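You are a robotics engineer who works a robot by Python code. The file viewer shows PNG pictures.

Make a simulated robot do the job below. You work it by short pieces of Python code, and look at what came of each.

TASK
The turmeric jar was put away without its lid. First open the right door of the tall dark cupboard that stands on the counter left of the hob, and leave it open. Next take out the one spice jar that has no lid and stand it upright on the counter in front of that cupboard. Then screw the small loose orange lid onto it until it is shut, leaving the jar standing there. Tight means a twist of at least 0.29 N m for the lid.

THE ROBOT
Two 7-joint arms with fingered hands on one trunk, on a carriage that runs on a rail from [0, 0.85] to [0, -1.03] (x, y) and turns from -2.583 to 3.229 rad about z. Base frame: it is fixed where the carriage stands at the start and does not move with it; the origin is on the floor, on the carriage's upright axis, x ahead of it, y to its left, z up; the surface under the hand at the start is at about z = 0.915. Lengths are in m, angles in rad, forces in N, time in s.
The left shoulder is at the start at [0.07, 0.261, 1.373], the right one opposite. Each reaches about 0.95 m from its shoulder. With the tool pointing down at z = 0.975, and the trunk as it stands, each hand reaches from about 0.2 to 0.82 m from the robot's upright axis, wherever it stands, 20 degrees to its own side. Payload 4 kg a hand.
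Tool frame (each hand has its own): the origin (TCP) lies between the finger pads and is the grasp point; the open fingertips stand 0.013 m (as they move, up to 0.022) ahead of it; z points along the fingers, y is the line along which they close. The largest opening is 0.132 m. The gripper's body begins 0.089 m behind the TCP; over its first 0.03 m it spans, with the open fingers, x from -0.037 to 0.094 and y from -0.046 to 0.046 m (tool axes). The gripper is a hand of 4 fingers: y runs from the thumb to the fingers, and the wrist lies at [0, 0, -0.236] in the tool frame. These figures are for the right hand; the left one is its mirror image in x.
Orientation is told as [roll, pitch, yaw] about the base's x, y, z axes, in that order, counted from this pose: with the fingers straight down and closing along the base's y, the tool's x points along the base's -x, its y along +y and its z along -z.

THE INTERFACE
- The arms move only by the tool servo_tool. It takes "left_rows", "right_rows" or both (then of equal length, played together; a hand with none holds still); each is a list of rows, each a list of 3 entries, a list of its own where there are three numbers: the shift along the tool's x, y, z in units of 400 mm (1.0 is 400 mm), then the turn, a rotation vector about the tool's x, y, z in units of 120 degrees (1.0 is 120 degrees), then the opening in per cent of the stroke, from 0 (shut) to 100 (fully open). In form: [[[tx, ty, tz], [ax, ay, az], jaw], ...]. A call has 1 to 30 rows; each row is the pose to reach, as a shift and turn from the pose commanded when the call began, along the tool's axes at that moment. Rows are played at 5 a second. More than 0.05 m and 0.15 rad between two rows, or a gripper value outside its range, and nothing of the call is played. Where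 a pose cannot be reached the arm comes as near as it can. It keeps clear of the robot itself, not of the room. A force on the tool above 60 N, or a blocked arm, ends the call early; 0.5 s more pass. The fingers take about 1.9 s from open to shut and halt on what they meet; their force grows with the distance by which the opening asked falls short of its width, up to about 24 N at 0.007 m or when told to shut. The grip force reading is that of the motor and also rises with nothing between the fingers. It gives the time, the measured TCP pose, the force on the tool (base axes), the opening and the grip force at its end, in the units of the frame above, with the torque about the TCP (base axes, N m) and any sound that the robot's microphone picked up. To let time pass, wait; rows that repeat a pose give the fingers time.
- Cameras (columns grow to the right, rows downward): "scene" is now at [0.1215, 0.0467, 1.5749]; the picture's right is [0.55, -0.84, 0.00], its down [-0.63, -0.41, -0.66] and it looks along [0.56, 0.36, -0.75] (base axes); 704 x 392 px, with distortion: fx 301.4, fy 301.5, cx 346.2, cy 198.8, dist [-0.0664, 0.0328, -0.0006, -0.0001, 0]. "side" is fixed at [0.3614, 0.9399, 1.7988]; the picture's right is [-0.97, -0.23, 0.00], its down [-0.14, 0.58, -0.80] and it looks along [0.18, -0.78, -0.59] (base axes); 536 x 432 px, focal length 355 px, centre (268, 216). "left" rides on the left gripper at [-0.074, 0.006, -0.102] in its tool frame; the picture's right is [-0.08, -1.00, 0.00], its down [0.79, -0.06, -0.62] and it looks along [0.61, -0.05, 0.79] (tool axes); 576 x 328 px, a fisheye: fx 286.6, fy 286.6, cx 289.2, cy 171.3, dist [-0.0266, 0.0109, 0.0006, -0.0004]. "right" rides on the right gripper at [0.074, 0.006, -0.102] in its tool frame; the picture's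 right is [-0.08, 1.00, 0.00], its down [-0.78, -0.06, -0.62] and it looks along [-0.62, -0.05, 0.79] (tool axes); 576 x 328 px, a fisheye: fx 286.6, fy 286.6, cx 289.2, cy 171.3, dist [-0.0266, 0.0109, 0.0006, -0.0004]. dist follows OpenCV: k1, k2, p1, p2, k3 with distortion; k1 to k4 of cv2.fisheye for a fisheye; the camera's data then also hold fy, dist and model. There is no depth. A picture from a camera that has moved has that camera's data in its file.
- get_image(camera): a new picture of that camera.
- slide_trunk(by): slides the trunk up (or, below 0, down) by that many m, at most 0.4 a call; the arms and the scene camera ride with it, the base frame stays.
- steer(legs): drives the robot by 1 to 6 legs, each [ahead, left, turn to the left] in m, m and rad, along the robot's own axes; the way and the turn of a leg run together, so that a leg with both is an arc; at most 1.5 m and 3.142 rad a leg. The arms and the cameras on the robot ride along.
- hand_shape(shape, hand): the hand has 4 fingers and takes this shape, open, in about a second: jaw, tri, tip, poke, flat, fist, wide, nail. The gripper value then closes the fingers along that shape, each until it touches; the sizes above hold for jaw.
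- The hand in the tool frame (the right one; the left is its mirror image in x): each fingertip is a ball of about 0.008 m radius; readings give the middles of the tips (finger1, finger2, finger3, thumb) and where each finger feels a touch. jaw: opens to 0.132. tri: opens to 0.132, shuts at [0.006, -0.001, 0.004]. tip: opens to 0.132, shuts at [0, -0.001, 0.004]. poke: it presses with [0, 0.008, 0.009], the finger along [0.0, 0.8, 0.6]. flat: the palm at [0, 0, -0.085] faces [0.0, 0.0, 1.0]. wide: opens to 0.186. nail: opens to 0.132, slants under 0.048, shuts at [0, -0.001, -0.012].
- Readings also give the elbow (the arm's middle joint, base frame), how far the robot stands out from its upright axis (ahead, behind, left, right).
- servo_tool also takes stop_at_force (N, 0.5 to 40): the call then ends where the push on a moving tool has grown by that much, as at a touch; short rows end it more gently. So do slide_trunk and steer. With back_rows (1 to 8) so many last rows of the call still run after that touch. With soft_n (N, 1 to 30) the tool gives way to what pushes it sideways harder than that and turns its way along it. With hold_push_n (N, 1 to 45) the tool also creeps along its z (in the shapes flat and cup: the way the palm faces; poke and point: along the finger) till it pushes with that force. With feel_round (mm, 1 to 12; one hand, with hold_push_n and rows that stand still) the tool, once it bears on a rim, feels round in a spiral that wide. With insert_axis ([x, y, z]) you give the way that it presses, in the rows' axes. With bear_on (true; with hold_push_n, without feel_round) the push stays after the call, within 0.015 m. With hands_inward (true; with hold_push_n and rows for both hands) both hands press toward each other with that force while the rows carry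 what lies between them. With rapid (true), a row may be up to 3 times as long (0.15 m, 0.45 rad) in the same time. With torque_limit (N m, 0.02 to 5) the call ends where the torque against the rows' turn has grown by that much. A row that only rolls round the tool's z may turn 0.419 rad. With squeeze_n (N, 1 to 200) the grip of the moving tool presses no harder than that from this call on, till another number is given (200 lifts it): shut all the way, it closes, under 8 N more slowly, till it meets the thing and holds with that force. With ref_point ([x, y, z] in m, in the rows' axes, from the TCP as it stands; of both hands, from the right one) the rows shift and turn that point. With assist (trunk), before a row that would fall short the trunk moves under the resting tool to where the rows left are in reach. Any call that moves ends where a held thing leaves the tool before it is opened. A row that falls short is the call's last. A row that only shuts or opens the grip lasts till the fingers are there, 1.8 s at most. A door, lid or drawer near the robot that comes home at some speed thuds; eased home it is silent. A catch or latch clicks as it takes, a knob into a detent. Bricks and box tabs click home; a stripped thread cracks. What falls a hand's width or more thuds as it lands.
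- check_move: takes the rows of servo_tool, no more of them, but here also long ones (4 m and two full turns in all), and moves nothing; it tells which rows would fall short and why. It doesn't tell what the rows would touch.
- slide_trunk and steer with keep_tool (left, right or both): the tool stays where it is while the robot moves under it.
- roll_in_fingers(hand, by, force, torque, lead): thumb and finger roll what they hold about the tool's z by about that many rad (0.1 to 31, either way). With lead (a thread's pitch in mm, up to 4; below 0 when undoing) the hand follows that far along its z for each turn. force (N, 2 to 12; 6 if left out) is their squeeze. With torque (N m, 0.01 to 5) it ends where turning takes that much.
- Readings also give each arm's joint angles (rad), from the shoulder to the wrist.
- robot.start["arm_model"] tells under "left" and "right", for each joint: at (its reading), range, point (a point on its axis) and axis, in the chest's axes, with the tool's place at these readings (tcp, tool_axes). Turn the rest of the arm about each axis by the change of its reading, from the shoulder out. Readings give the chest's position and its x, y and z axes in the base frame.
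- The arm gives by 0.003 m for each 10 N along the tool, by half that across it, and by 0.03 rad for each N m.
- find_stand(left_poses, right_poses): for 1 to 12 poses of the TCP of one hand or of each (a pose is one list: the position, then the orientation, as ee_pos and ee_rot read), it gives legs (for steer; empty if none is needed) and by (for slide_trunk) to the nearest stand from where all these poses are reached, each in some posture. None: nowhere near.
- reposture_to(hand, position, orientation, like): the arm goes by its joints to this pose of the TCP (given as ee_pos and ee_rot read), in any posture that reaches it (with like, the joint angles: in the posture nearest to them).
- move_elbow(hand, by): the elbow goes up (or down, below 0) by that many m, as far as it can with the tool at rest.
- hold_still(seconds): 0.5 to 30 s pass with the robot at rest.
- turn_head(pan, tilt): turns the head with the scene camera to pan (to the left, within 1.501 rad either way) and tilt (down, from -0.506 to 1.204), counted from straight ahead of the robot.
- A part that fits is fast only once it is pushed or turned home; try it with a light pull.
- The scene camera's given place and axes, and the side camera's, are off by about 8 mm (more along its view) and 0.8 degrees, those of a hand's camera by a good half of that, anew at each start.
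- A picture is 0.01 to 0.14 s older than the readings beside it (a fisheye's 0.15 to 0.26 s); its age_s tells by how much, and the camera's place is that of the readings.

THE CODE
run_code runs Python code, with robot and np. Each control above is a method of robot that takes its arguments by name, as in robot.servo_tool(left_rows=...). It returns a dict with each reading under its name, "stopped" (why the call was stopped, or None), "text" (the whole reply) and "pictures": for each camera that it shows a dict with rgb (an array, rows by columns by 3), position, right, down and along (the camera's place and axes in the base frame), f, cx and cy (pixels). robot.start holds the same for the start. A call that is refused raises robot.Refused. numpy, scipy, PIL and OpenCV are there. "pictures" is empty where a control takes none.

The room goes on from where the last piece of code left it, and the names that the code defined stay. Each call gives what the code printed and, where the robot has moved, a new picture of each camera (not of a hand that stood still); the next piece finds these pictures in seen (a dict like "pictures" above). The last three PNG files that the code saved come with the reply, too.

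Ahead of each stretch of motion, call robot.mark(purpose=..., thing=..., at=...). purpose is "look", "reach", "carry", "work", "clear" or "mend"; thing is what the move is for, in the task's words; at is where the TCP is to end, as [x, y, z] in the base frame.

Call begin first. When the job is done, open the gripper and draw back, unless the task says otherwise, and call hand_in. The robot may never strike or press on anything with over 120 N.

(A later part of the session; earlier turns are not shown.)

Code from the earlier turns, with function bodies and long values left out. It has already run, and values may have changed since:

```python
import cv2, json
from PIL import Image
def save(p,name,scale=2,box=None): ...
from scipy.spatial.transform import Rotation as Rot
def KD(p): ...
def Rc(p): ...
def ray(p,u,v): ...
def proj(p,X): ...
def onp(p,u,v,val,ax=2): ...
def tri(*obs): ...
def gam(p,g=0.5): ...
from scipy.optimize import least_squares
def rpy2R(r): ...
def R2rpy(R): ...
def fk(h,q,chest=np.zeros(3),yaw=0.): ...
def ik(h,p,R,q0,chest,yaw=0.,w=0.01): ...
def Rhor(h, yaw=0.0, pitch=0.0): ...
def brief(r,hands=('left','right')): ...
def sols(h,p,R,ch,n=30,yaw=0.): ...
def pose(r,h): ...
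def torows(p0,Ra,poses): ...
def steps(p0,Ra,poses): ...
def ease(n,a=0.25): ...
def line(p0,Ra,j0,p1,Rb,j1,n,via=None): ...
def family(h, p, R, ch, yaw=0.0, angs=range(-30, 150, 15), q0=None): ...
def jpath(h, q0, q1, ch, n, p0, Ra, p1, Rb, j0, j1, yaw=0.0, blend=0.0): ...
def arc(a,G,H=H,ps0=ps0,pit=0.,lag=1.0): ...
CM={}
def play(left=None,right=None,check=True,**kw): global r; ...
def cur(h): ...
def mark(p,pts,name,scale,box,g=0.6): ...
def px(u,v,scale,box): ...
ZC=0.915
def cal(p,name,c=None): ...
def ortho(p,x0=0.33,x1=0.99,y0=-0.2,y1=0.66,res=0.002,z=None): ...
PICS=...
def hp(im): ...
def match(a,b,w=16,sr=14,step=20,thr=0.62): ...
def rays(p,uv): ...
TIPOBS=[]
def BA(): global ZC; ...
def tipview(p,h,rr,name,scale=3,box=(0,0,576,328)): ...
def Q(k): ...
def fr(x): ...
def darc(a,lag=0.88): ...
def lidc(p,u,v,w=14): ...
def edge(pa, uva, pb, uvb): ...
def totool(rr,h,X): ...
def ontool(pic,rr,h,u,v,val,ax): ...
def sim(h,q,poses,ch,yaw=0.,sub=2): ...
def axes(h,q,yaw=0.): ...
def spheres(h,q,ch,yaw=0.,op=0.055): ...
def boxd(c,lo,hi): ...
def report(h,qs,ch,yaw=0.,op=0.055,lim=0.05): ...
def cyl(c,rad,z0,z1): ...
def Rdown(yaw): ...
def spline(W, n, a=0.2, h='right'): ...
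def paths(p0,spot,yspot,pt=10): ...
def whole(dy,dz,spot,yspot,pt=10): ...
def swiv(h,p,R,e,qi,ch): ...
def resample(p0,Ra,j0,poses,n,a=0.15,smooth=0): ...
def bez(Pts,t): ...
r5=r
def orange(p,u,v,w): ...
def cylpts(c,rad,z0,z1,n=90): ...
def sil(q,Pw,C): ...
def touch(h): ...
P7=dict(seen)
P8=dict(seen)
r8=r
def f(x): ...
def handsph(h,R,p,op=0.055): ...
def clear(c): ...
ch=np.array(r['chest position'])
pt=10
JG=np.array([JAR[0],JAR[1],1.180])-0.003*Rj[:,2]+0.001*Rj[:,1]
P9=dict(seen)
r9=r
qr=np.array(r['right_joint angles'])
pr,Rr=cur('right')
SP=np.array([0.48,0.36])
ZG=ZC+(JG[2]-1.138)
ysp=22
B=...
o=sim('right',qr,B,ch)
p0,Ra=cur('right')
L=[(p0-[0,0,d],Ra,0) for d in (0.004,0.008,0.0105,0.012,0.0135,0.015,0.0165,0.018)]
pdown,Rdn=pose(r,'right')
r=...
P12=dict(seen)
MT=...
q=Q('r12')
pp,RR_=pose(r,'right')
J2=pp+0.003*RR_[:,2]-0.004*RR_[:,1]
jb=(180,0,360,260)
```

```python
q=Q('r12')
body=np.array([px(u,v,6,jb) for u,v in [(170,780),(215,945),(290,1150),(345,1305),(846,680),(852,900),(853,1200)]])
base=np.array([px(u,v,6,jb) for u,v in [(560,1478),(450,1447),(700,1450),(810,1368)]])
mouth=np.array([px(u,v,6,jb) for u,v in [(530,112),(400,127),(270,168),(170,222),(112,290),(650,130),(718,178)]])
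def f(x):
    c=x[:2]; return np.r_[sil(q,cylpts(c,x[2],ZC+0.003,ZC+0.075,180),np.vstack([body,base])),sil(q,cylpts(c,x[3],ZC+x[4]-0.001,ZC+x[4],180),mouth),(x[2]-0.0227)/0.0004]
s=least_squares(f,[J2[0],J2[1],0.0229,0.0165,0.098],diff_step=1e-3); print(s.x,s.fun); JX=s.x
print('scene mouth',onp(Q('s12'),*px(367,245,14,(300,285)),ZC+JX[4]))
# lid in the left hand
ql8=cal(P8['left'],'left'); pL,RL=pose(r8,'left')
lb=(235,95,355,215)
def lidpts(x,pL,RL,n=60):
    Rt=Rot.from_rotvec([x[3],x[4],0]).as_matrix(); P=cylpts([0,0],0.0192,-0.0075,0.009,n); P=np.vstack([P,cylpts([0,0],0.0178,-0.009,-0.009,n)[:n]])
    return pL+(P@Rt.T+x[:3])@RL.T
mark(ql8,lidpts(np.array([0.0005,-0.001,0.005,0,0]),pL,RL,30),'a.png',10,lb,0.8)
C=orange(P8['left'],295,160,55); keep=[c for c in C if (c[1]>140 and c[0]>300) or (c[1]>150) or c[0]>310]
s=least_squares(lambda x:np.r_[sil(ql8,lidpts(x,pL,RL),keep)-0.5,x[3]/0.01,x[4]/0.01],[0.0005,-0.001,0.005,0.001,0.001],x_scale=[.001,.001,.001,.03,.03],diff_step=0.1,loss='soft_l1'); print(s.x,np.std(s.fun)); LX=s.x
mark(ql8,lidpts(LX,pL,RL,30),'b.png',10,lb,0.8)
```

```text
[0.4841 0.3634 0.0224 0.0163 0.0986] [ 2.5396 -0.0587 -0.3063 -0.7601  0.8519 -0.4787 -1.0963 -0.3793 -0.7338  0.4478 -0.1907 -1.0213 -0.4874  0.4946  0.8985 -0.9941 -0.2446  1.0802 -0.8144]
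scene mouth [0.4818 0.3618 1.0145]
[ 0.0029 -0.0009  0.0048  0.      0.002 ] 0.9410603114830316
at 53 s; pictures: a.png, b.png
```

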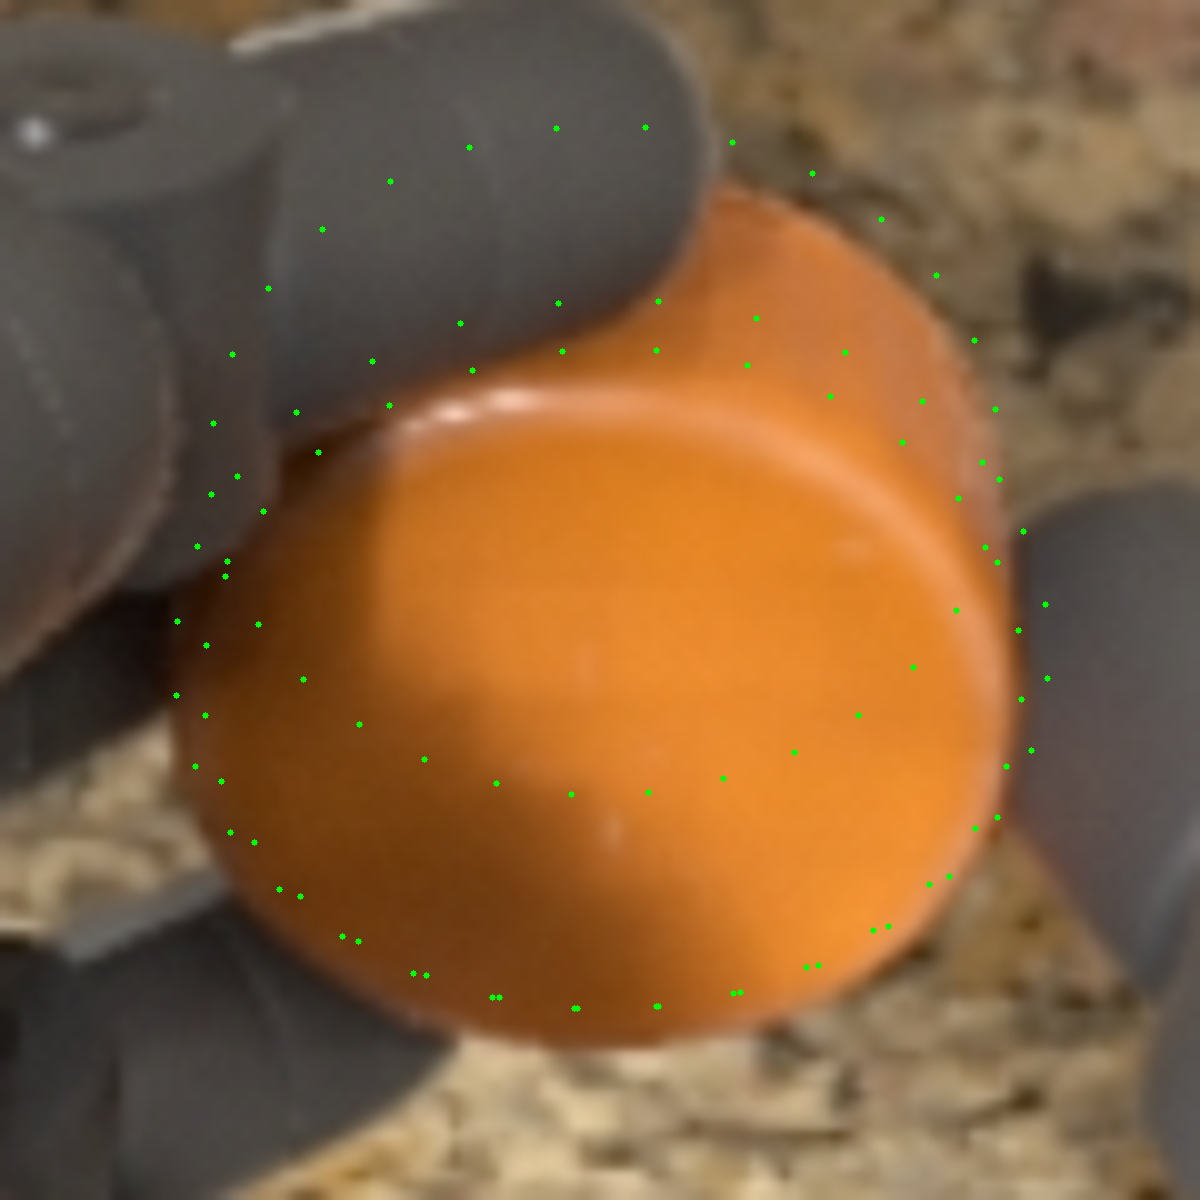

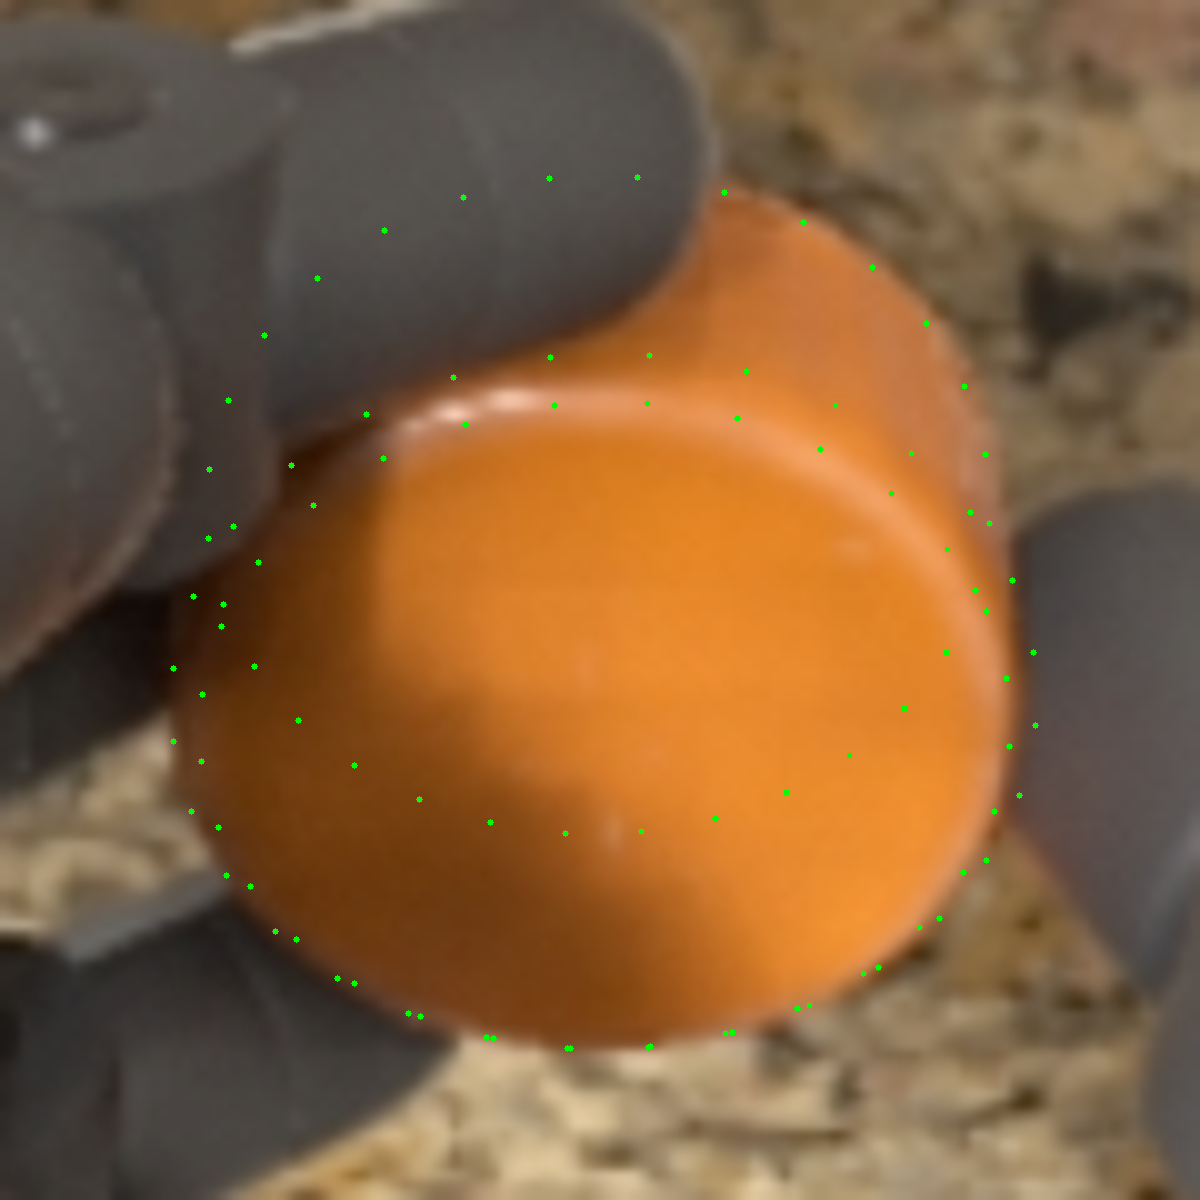

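```python
ch=np.array(r['chest position']); CM.clear()
pr,Rr=pose(r,'right'); pl,Rl=pose(r,'left'); ql=np.array(r['left_joint angles']); qr=np.array(r['right_joint angles'])
JC=np.array([0.4838,0.3630]); ZM=1.0145; LO=np.array([0.0015,-0.0008,0.])
def lidpose(c,zb,yawd): R=Rdown(np.radians(yawd)); return np.array([c[0],c[1],zb+0.014])-R@LO,R
Y0=172
ph,Rh2=lidpose(JC,ZM+0.008,Y0)
J=[(bez([pl,[0.46,0.46,1.085],[ph[0],ph[1],1.085],ph],t),Rdown(np.radians(140+(Y0-140)*min(1,t/0.85))),0) for t in np.linspace(0.01,1,100)]
L=resample(pl,Rl,0,J,14,0.3); print(steps(pl,Rl,L))
pr2=pr+[0,0,-0.0035]-0.0015*Rr[:,1]
RRow=[(pr+(pr2-pr)*min(1,(i+1)/4),Rr,43 if i<4 else 0) for i in range(14)]
turn=[(*lidpose(JC,ZM-0.016*min(1,k/12),Y0-k*20),0) for k in range(1,17)]
o=sim('left',ql,L+turn,ch); qs=[x[0] for x in o]; print(qs[13],qs[-1],max(x[2] for x in o)); report('left',qs,ch,op=0.036,lim=0.06)
sr=handsph('right',Rr,pr2,0.042)
for p,R,j in turn[::2]+turn[-1:]:
    sl_=handsph('left',R,p,0.036); d=min((np.linalg.norm(a[0]-b[0])-a[1]-b[1],a[2],b[2]) for a in sl_ for b in sr); print(round(np.degrees(R2rpy(R)[2])),round(d[0],4),d[1:],end=' | ')
print(); print(robot.check_move(left_rows=torows(pl,Rl,L+turn),right_rows=torows(pr,Rr,RRow+[RRow[-1]]*16))['text'])
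```

```text
min rows 4.7
[0.0215 0.0646]
[ 1.4988  0.0472 -1.7502  1.3821 -1.6079  1.3779  2.7762] [ 1.4965  0.03   -1.8187  1.3558 -1.5912  1.3108 -2.8161] 1.6516810989643807e-05
   {'door/hand': (0.032, 'cam', 24), 'handle/arm': (0.043, 'wrist1', 12)}
152 0.0129 ('pip', 'cam') | 112 0.017 ('pip', 'cam') | 72 0.0169 ('pip', 'cam') | 32 0.019 ('ttip', 'tip') | -8 0.015 ('ttip', 'dip') | -48 0.0133 ('tpip', 'cam') | -88 0.0135 ('tip', 'tip') | -128 0.0078 ('tip', 'dip') | -148 0.008 ('tip', 'dip') | 
left hand would fall short: row 25, 26, 27, 28, 29, 30 (row 25: joint 6, 7 at its end (1 is at the shoulder); short by 0.001 m and 1.85 rad; another posture of the arm reaches the last pose; with assist the robot looks for a place from which the rows are in reach)
left fingertips at the last pose, as now bent (base frame): [[0.466, 0.345, 1.008], [0.495, 0.342, 1.008], [0.507, 0.365, 1.008], [0.468, 0.385, 1.01]]
right fingertips at the last pose, as now bent (base frame): [[0.502, 0.331, 0.98], [0.499, 0.33, 0.957], [0.495, 0.328, 0.934], [0.469, 0.399, 0.957]]
at 53 s; pictures: scene, side
```

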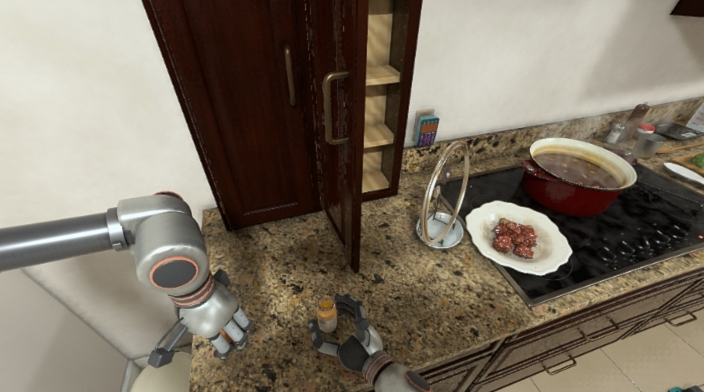

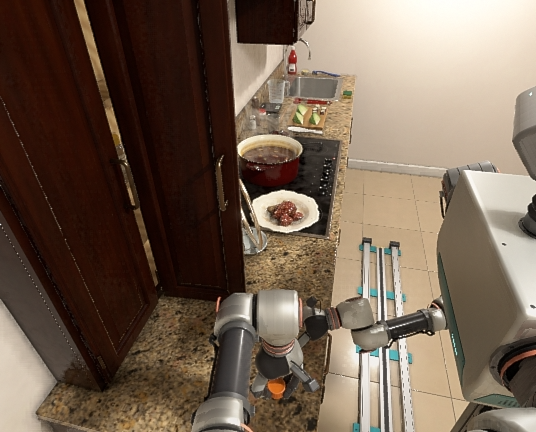

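```python
robot.mark(purpose='carry',thing='small loose orange lid',at=[ph[0],ph[1],ZM+0.012])
play(left=L,right=RRow); touch('left'); touch('right')
```

```text
t 56.1 stopped None
left pos [0.4822, 0.3619, 1.0364] rot [-0.001, -0.002, 2.997] F [-0.1, 0.1, 0.1] T [-0.03, 0.03, 0.01] open 0.0231 gf 18.0
   q [1.492, 0.044, -1.747, 1.377, -1.613, 1.382, 2.77] elbow [0.4416, 0.6885, 1.339]
right pos [0.4817, 0.3601, 0.9587] rot [0.004, 1.392, -2.758] F [0.1, 0.0, -0.1] T [0.01, 0.01, -0.01] open 0.0367 gf 23.9
   q [-0.405, 0.061, -0.461, 1.874, -0.836, -0.124, 2.292] elbow [-0.052, 0.17, 1.0167]
base [-0.0013, 0.4436, -0.003] chest [-0.0007, 0.4392, 1.3717]
["left joints allow a turn about the tool's z of: [5.76, -0.175]", "right joints allow a turn about the tool's z of: [1.745, -6.283]"]
['left_fingertips: [[-0.0228, 0.0052, 0.0051], [0.0002, 0.0229, 0.005], [0.0226, 0.0099, 0.005], [0.0001, -0.0272, 0.0026]]', 'left_touch: [[-0.0169, 0.0039, 0.0049], [0.0001, 0.018, 0.0052], [0.0185, 0.007, 0.005], [0.0002, -0.0207, 0.0032]]']
['right_fingertips: [[0.0228, 0.0231, 0.0042], [-0.0003, 0.025, 0.0053], [-0.0229, 0.0248, 0.0053], [0.0003, -0.0276, 0.0026]]', 'right_touch: [[0.0225, 0.0194, 0.0032], [-0.0001, 0.0202, 0.004], [-0.0234, 0.0195, 0.006], [0.0002, -0.0222, 0.0009]]']
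at 56 s; pictures: scene, right, left, side
```

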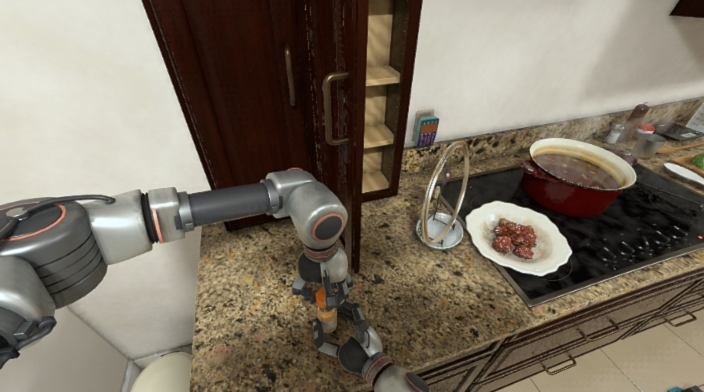

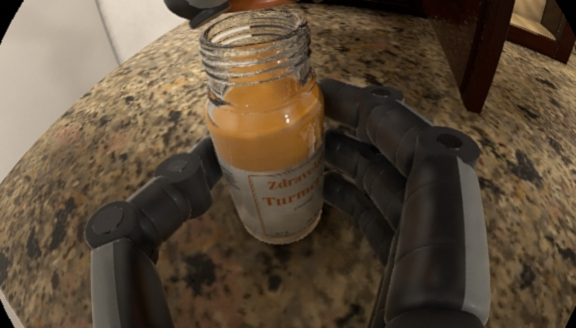

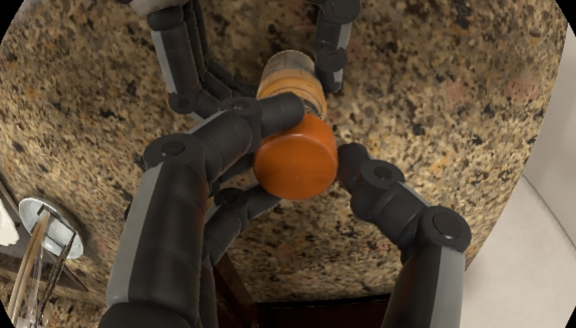

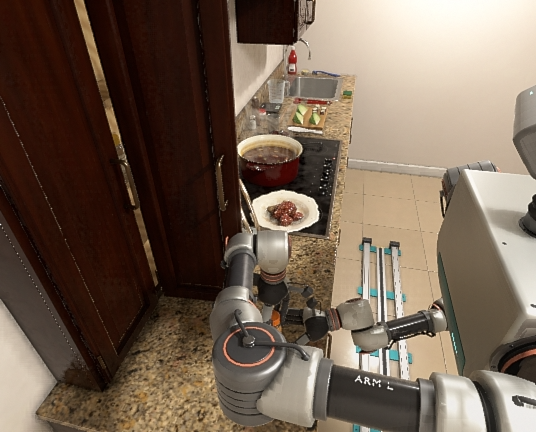

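```python
P13=dict(seen); r13=r
ql_=cal(P13['left'],'left'); qr_=cal(P13['right'],'right'); pL,RL=pose(r,'left')
def jarpts(c,n=30): return np.vstack([cylpts(c,0.0225,ZC+0.003,ZC+0.058,n),cylpts(c,0.0225,ZC+0.073,ZC+0.073,n)[:n],cylpts(c,0.0163,ZM,ZM,n)[:n]])
lidW=lidpts(np.array([0.0015,-0.0008,0.005,0,0]),pL,RL,30)
def mark2(p,A,B,name,scale,box,g=0.6):
    im=np.array(Image.fromarray(gam(p,g)['rgb']).crop(box).resize((int((box[2]-box[0])*scale),int((box[3]-box[1])*scale)),Image.BICUBIC))
    for Pn,col in ((A,(0,255,0)),(B,(0,200,255))):
        for u,v in proj(p,Pn): cv2.circle(im,(int((u+.5-box[0])*scale),int((v+.5-box[1])*scale)),3,col,-1)
    Image.fromarray(im).save(name)
lb2=(230,35,360,210); jb2=(170,0,360,260)
mark2(ql_,jarpts(JC),lidW,'a.png',8,lb2); mark2(qr_,jarpts(JC),lidW,'b.png',6,jb2)
mark2(cal(P13['scene'],'scene'),jarpts(JC,12),lidW[::3],'c.png',12,(290,270,370,355))
```

```text
at 56 s; pictures: a.png, b.png, c.png
```

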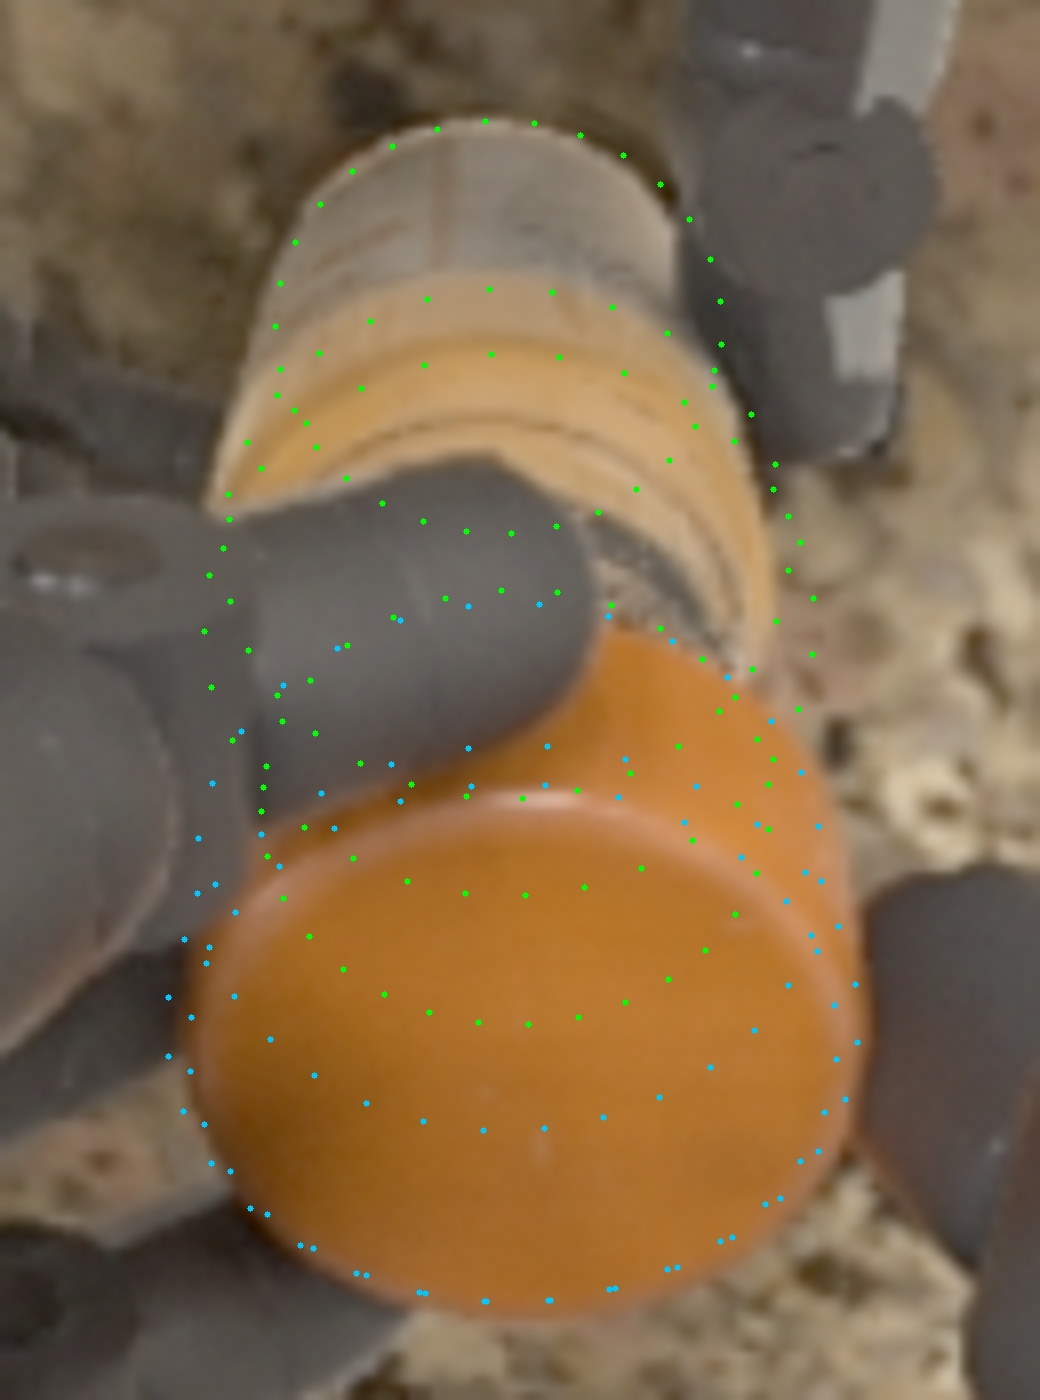

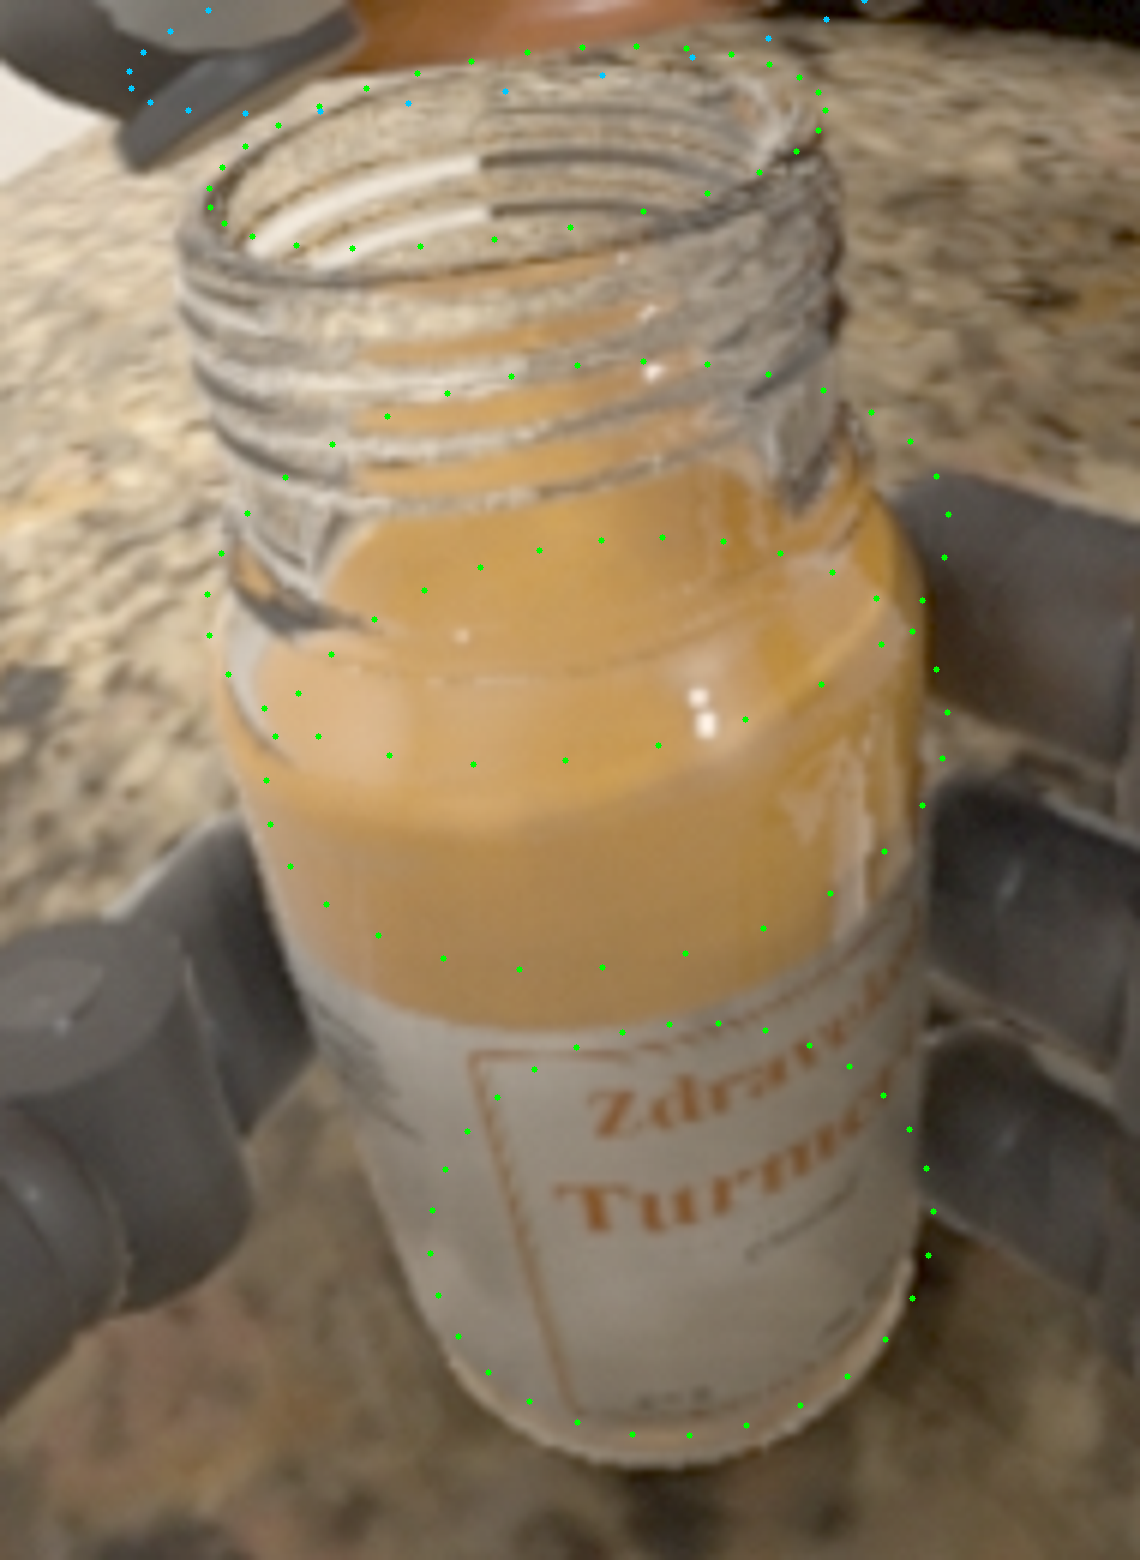

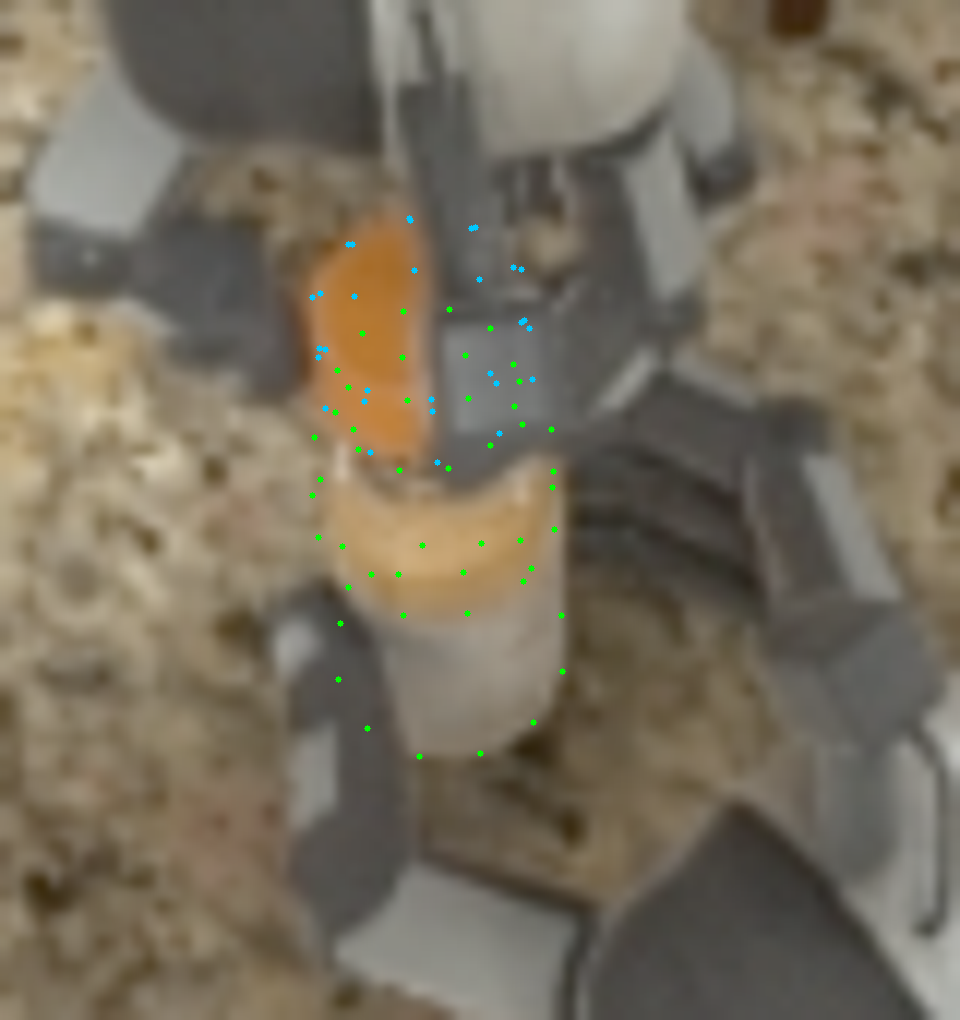

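```python
def ringd(q,c,rad,z,C):
    uv=proj(q,cylpts(c,rad,z,z,720)[:720]); out=[]
    for p in C:
        d=np.linalg.norm(uv-p,axis=1); i=d.argmin(); t=uv[(i+1)%720]-uv[i-1]; t/=np.linalg.norm(t); out.append(t[0]*(p-uv[i])[1]-t[1]*(p-uv[i])[0])
    return np.array(out)
R_=lambda L_: np.array([px(u,v,6,jb2) for u,v in L_]); L_=lambda X: np.array([px(u,v,8,lb2) for u,v in X])
rb=R_([(250,845),(310,1010),(370,1165),(430,1315),(930,680),(930,900),(922,1180)]); rbase=R_([(650,1468),(520,1430),(780,1440),(880,1360)])
rlab=R_([(540,1030),(400,1008),(700,1008),(820,958)]); rcol=R_([(480,682),(350,660),(640,660),(780,600)]); rm=R_([(620,56),(480,72),(340,112),(230,175),(182,240),(740,72)])
def f(x):
    c=x[:2]; dz=x[2]
    return np.r_[sil(qr_,cylpts(c,0.0225,ZC+dz+0.003,ZC+dz+0.07,180),np.vstack([rb,rbase])),ringd(qr_,c,0.0225,ZC+dz+x[3],rlab),ringd(qr_,c,x[4],ZC+dz+x[5],rcol),ringd(qr_,c,x[6],ZC+dz+x[7],rm),(x[4]-0.0185)/0.001]
s=least_squares(f,[JC[0],JC[1],-0.001,0.056,0.0185,0.077,0.0163,0.0986],x_scale=0.001,diff_step=None,jac='3-point',method='trf') 
def lsq(f,x0,h=2e-4):
    x0=np.array(x0,float); jac=lambda x:np.array([(f(x+h*e)-f(x-h*e))/(2*h) for e in np.eye(len(x))]).T
    return least_squares(f,x0,jac=jac,x_scale=0.001)
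s=lsq(f,[JC[0],JC[1],-0.001,0.056,0.0185,0.077,0.0163,0.0986]); XR=s.x; print('right fit',s.x,np.round(s.fun,1))
lbase=L_([(480,118),(390,143),(320,192),(580,143),(650,200)]); lside=L_([(270,290),(235,410),(210,505),(742,430),(768,540)]); llab=L_([(480,272),(370,300),(590,290)]); lcol=L_([(490,418),(390,440),(590,445),(670,510)])
def f(x):
    c=x[:2]; dz=x[2]
    return np.r_[sil(ql_,cylpts(c,0.0225,ZC+dz+0.003,ZC+dz+0.07,180),np.vstack([lbase,lside])),ringd(ql_,c,0.0225,ZC+dz+XR[3],llab),ringd(ql_,c,XR[4],ZC+dz+XR[5],lcol),dz/0.001]
s=lsq(f,[JC[0],JC[1],0]); XL=s.x; print('left fit',s.x,np.round(s.fun,1))
C=orange(P13['left'],295,160,55); keep=[c for c in C if (c[1]>155) or (c[0]>312 and c[1]>118)]
def f(x): return np.r_[(sil(ql_,lidpts(np.r_[x,0,0],pL,RL,120),keep)-0.5)/3,(x[2]-0.005)/0.001]
s=lsq(f,[0.0015,-0.0008,0.005]); print('lid in tool',s.x,np.std(s.fun),'world',pL+RL@s.x); LIDW=pL+RL@s.x
# lid's lower edge in the right camera
rl=R_([(330,75),(450,62),(580,42),(700,12)])
for dx in (-0.002,0,0.002):
    c=XR[:2]+[dx,0]; s=lsq(lambda x:ringd(qr_,c+[0,x[1]],0.0191,x[0],rl),[1.024,0.]); print(dx,s.x,np.round(s.fun,1))
print('nail',onp(qr_,*px(130,168,6,jb2),pL[0]-0.026,0)-pL)
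```

```text
right fit [ 0.4819  0.3633 -0.0021  0.0568  0.0181  0.0784  0.0166  0.1   ] [-0.6 -0.8 -0.3  0.5  0.7 -0.   0.4 -0.3  0.1  0.   0.3 -0.4 -0.1 -0.1  0.7  0.1 -1.   0.3  0.4  1.2  0.3 -0.5 -1.8  0.2  0.8 -0.4]
left fit [ 0.4835  0.3613 -0.0013] [ 0.2  1.   0.9  0.7  1.1  1.   0.7  0.7  0.4  1.2  0.6 -0.1  0.6  1.6  0.9  0.6 -0.9 -1.3]
lid in tool [ 0.0017 -0.0021  0.0035] 0.4531433933934021 world [0.4841 0.3638 1.0329]
-0.002 [ 1.0251 -0.0015] [-0.3  0.2  0.5 -0.3]
0 [ 1.0245 -0.0004] [-0.3  0.2  0.4 -0.3]
0.002 [1.0239 0.0007] [-0.3  0.1  0.4 -0.3]
nail [-0.026   0.0029 -0.013 ]
at 56 s; pictures: none, as the robot has not moved
```

```python
p0,Ra=cur('left'); p1=p0+[-0.0006,-0.002,-0.0095]
play(left=line(p0,Ra,0,p1,Ra,0,4)+[(p1,Ra,0)])
gr=robot.get_image(camera='right')['pictures']['right']; gl=robot.get_image(camera='left')['pictures']['left']
mark(gr,[],'a.png',8,(170,0,350,130),0.6); mark(gl,[],'b.png',8,lb2,0.6)
```

```text
t 57.2 stopped None
left pos [0.4814, 0.3618, 1.0283] rot [0.001, 0.0, 2.997] F [0.0, -0.1, 2.2] T [-0.06, 0.03, -0.01] open 0.0231 gf 18.2
   q [1.48, 0.037, -1.754, 1.367, -1.623, 1.372, 2.77] elbow [0.4393, 0.6832, 1.3327]
base [-0.0013, 0.4436, -0.003] chest [-0.001, 0.4392, 1.3717]
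["left joints allow a turn about the tool's z of: [5.76, -0.175]"]
at 57 s; pictures: scene, left, side, a.png, b.png
```

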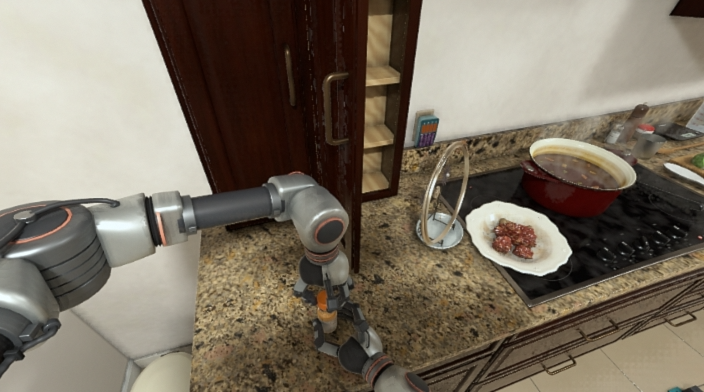

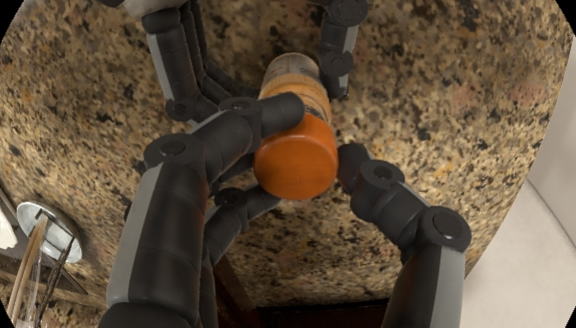

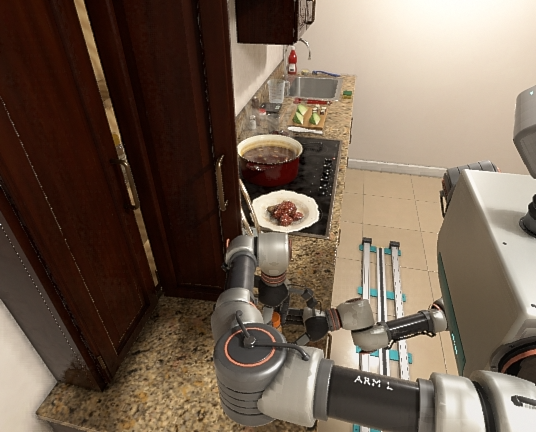

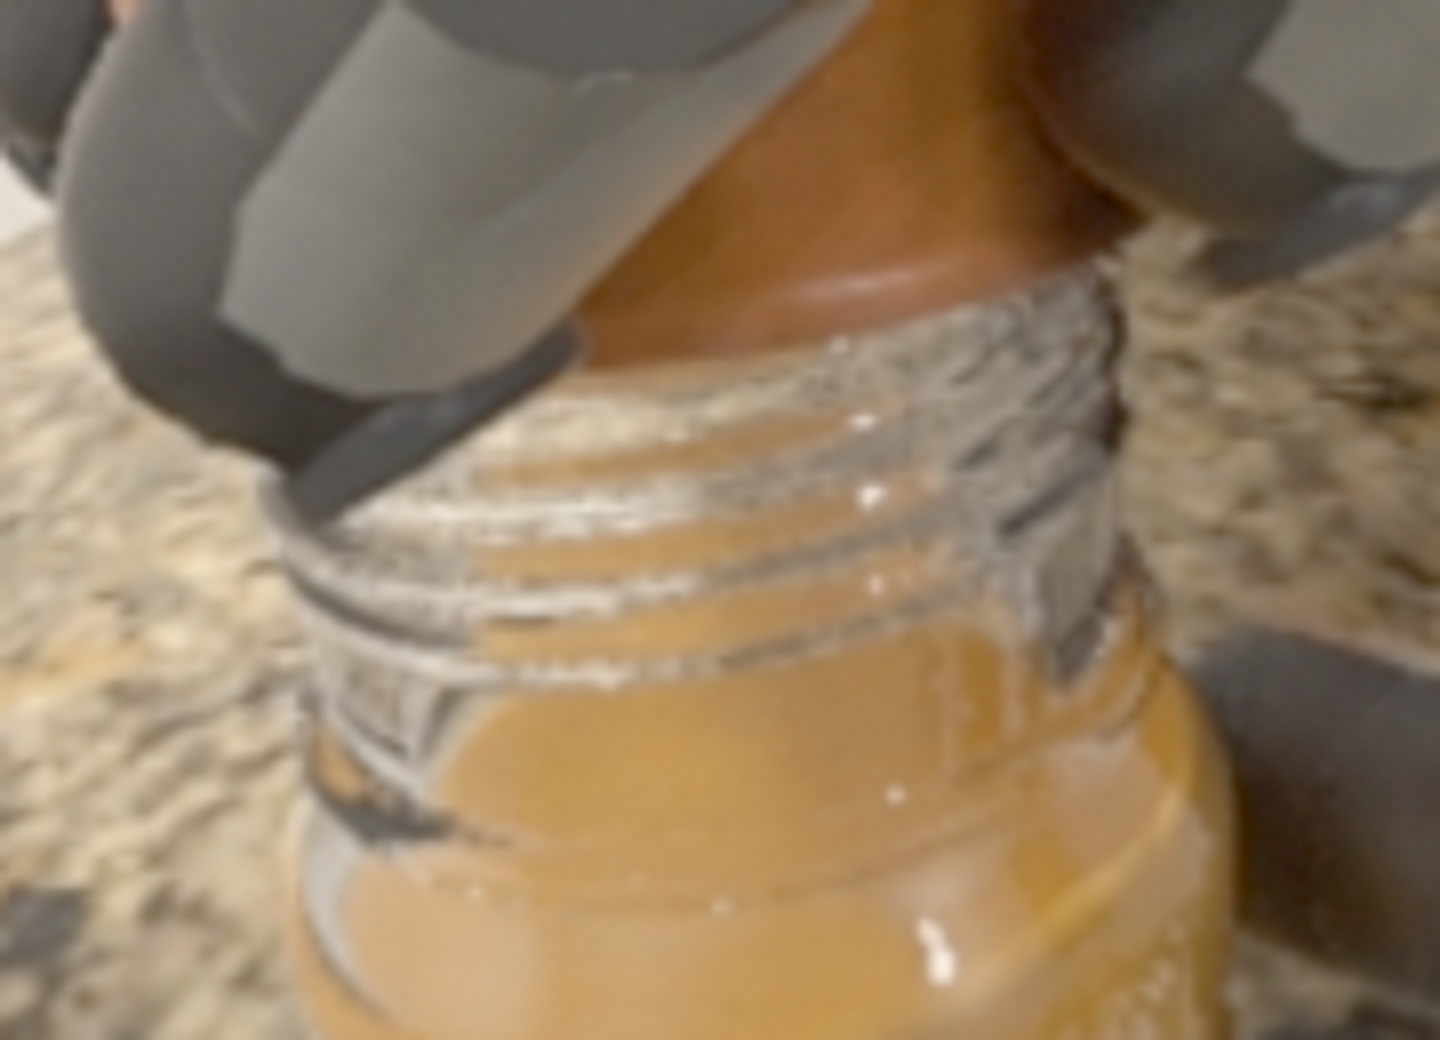

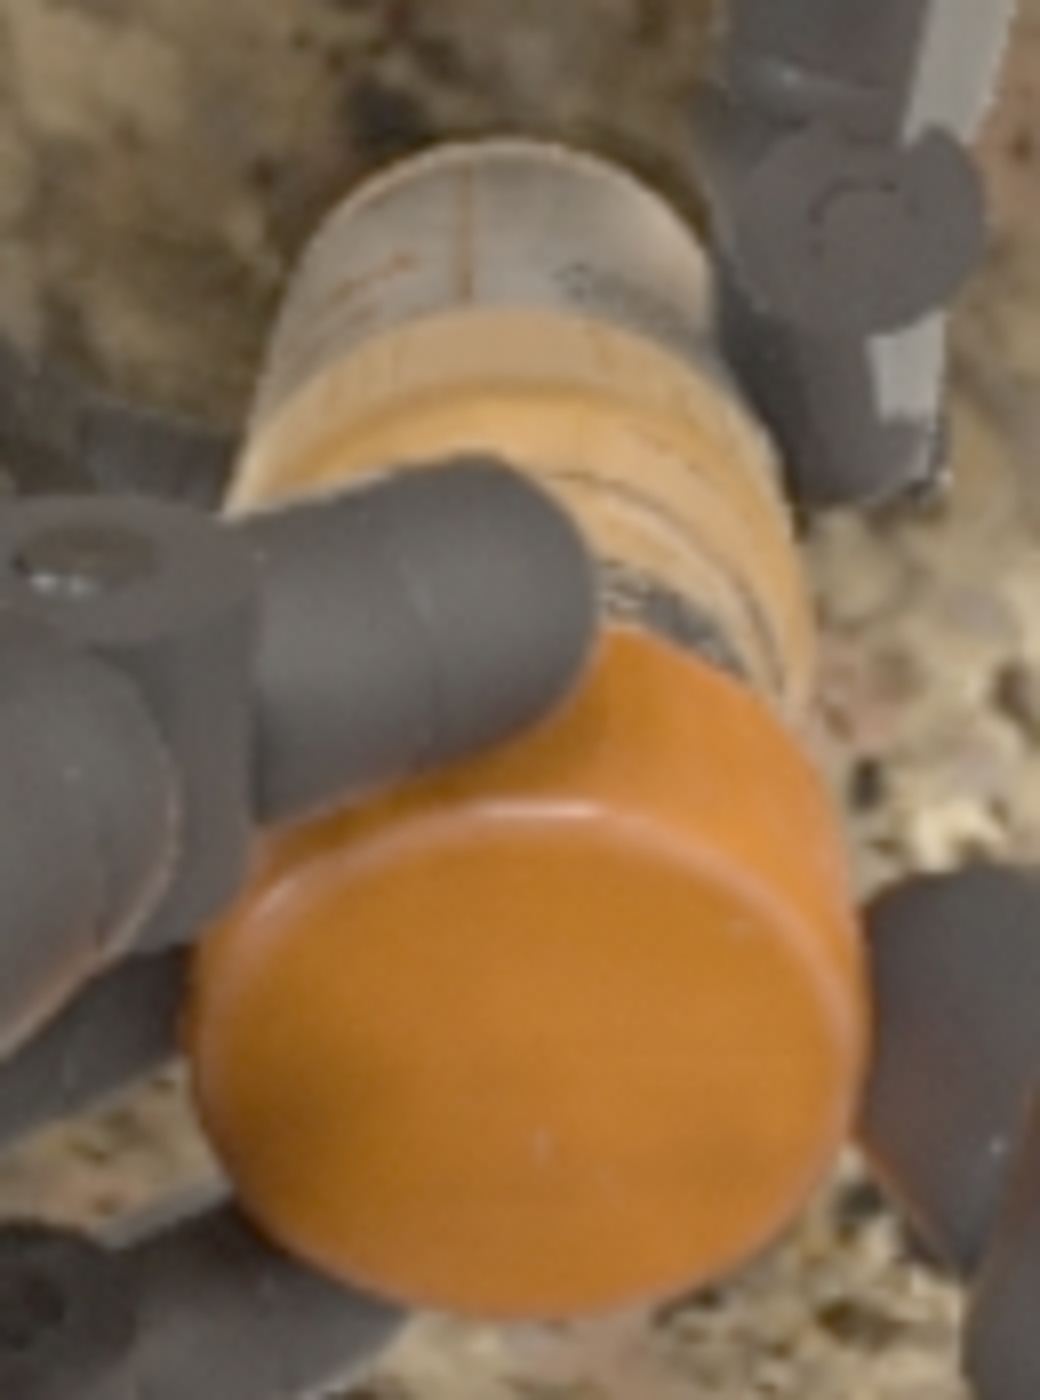

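```python
P14=dict(seen); P14['right']=gr; r14=r
def edgept(p,u,v0,v1):
    im=cv2.GaussianBlur(p['rgb'].astype(float),(0,0),0.7); col=im[v0:v1,u]; sc_=col[:,1]; d=np.diff(sc_); i=d.argmax(); 
    i=min(max(i,1),len(d)-2); return u,v0+i+0.5+(d[i-1]-d[i+1])/(2*(d[i-1]-2*d[i]+d[i+1]))
rl=np.array([edgept(gr,u,int(v)-5,int(v)+5) for u,v in [(246,46),(252,45),(258,45),(264,44),(270,43),(276,42),(282,40),(288,38),(294,36),(300,34),(305,32),(309,30)]]); print(rl[:,1])
for dx in (-0.002,0,0.002):
    c=XR[:2]+[dx,0]; s=lsq(lambda x:ringd(qr_,c+[0,x[1]],0.0188,x[0],rl),[1.014,0.]); print(dx,s.x,np.round(s.fun,1))
print('mouth z',ZC+XR[2]+XR[7])
ql2=cal(gl,'left'); pL,RL=pose(r,'left')
lbase=L_([(505,138),(410,165),(325,220),(600,162),(680,222)]); lside=L_([(285,320),(255,420),(228,510),(775,450),(805,570),(812,650)]); llab=L_([(510,308),(390,335),(620,330),(300,395),(710,385)]); lcol=L_([(570,476),(660,510),(730,575),(770,650)])
def f(x):
    c=x[:2]; dz=x[2]
    return np.r_[sil(ql2,cylpts(c,0.0222,ZC+dz+0.003,ZC+dz+0.07,180),np.vstack([lbase,lside])),ringd(ql2,c,0.0222,ZC+dz+XR[3],llab),ringd(ql2,c,XR[4],ZC+dz+XR[5],lcol),dz/0.001]
s=lsq(f,[JC[0],JC[1],0]); XL=s.x; print('left fit',s.x,np.round(s.fun,1))
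C=orange(gl,295,160,55); keep=[c for c in C if (c[1]>155) or (c[0]>312 and c[1]>125)]
def f(x): return np.r_[(sil(ql2,lidpts(np.r_[x,0,0],pL,RL,120),keep)-0.5)/3,(x[2]-0.005)/0.001]
s=lsq(f,[0.0015,-0.0008,0.005]); print('lid in tool',s.x,np.std(s.fun),'world',pL+RL@s.x)
qq=dict(qr_); qq['rgb']=gr['rgb']
mark2(qq,cylpts(XR[:2],XR[6],ZC+XR[2]+XR[7],ZC+XR[2]+XR[7],40),cylpts(XR[:2],0.019,1.0148,1.0148,40),'a.png',8,(170,0,350,130))
```

```text
[49.6449 45.2976 44.5602 46.2231 43.1988 41.6438 40.3198 38.3119 38.0863 33.5885 32.2356 31.7528]
-0.002 [ 1.0152 -0.0021] [ 2.3 -1.3 -1.2  1.5 -0.3 -0.6 -0.4 -0.7  0.9 -1.1 -0.3  1.2]
0 [ 1.0143 -0.0012] [ 2.3 -1.3 -1.1  1.5 -0.4 -0.6 -0.4 -0.7  0.9 -1.1 -0.2  1.3]
0.002 [ 1.0134 -0.0004] [ 2.4 -1.2 -1.1  1.5 -0.4 -0.6 -0.5 -0.8  0.9 -1.2 -0.2  1.4]
mouth z 1.01388613724633
left fit [ 0.4831  0.3611 -0.0009] [ 0.1  1.1  0.4  0.5  0.4  1.2  0.4 -0.3 -0.5  0.5  1.1  0.6  0.3  0.3  0.  -0.   0.6  0.4 -0.2 -0.1 -0.9]
lid in tool [ 0.0024 -0.0002  0.0037] 0.4430186213242881 world [0.4838 0.3617 1.0246]
at 57 s; pictures: a.png
```

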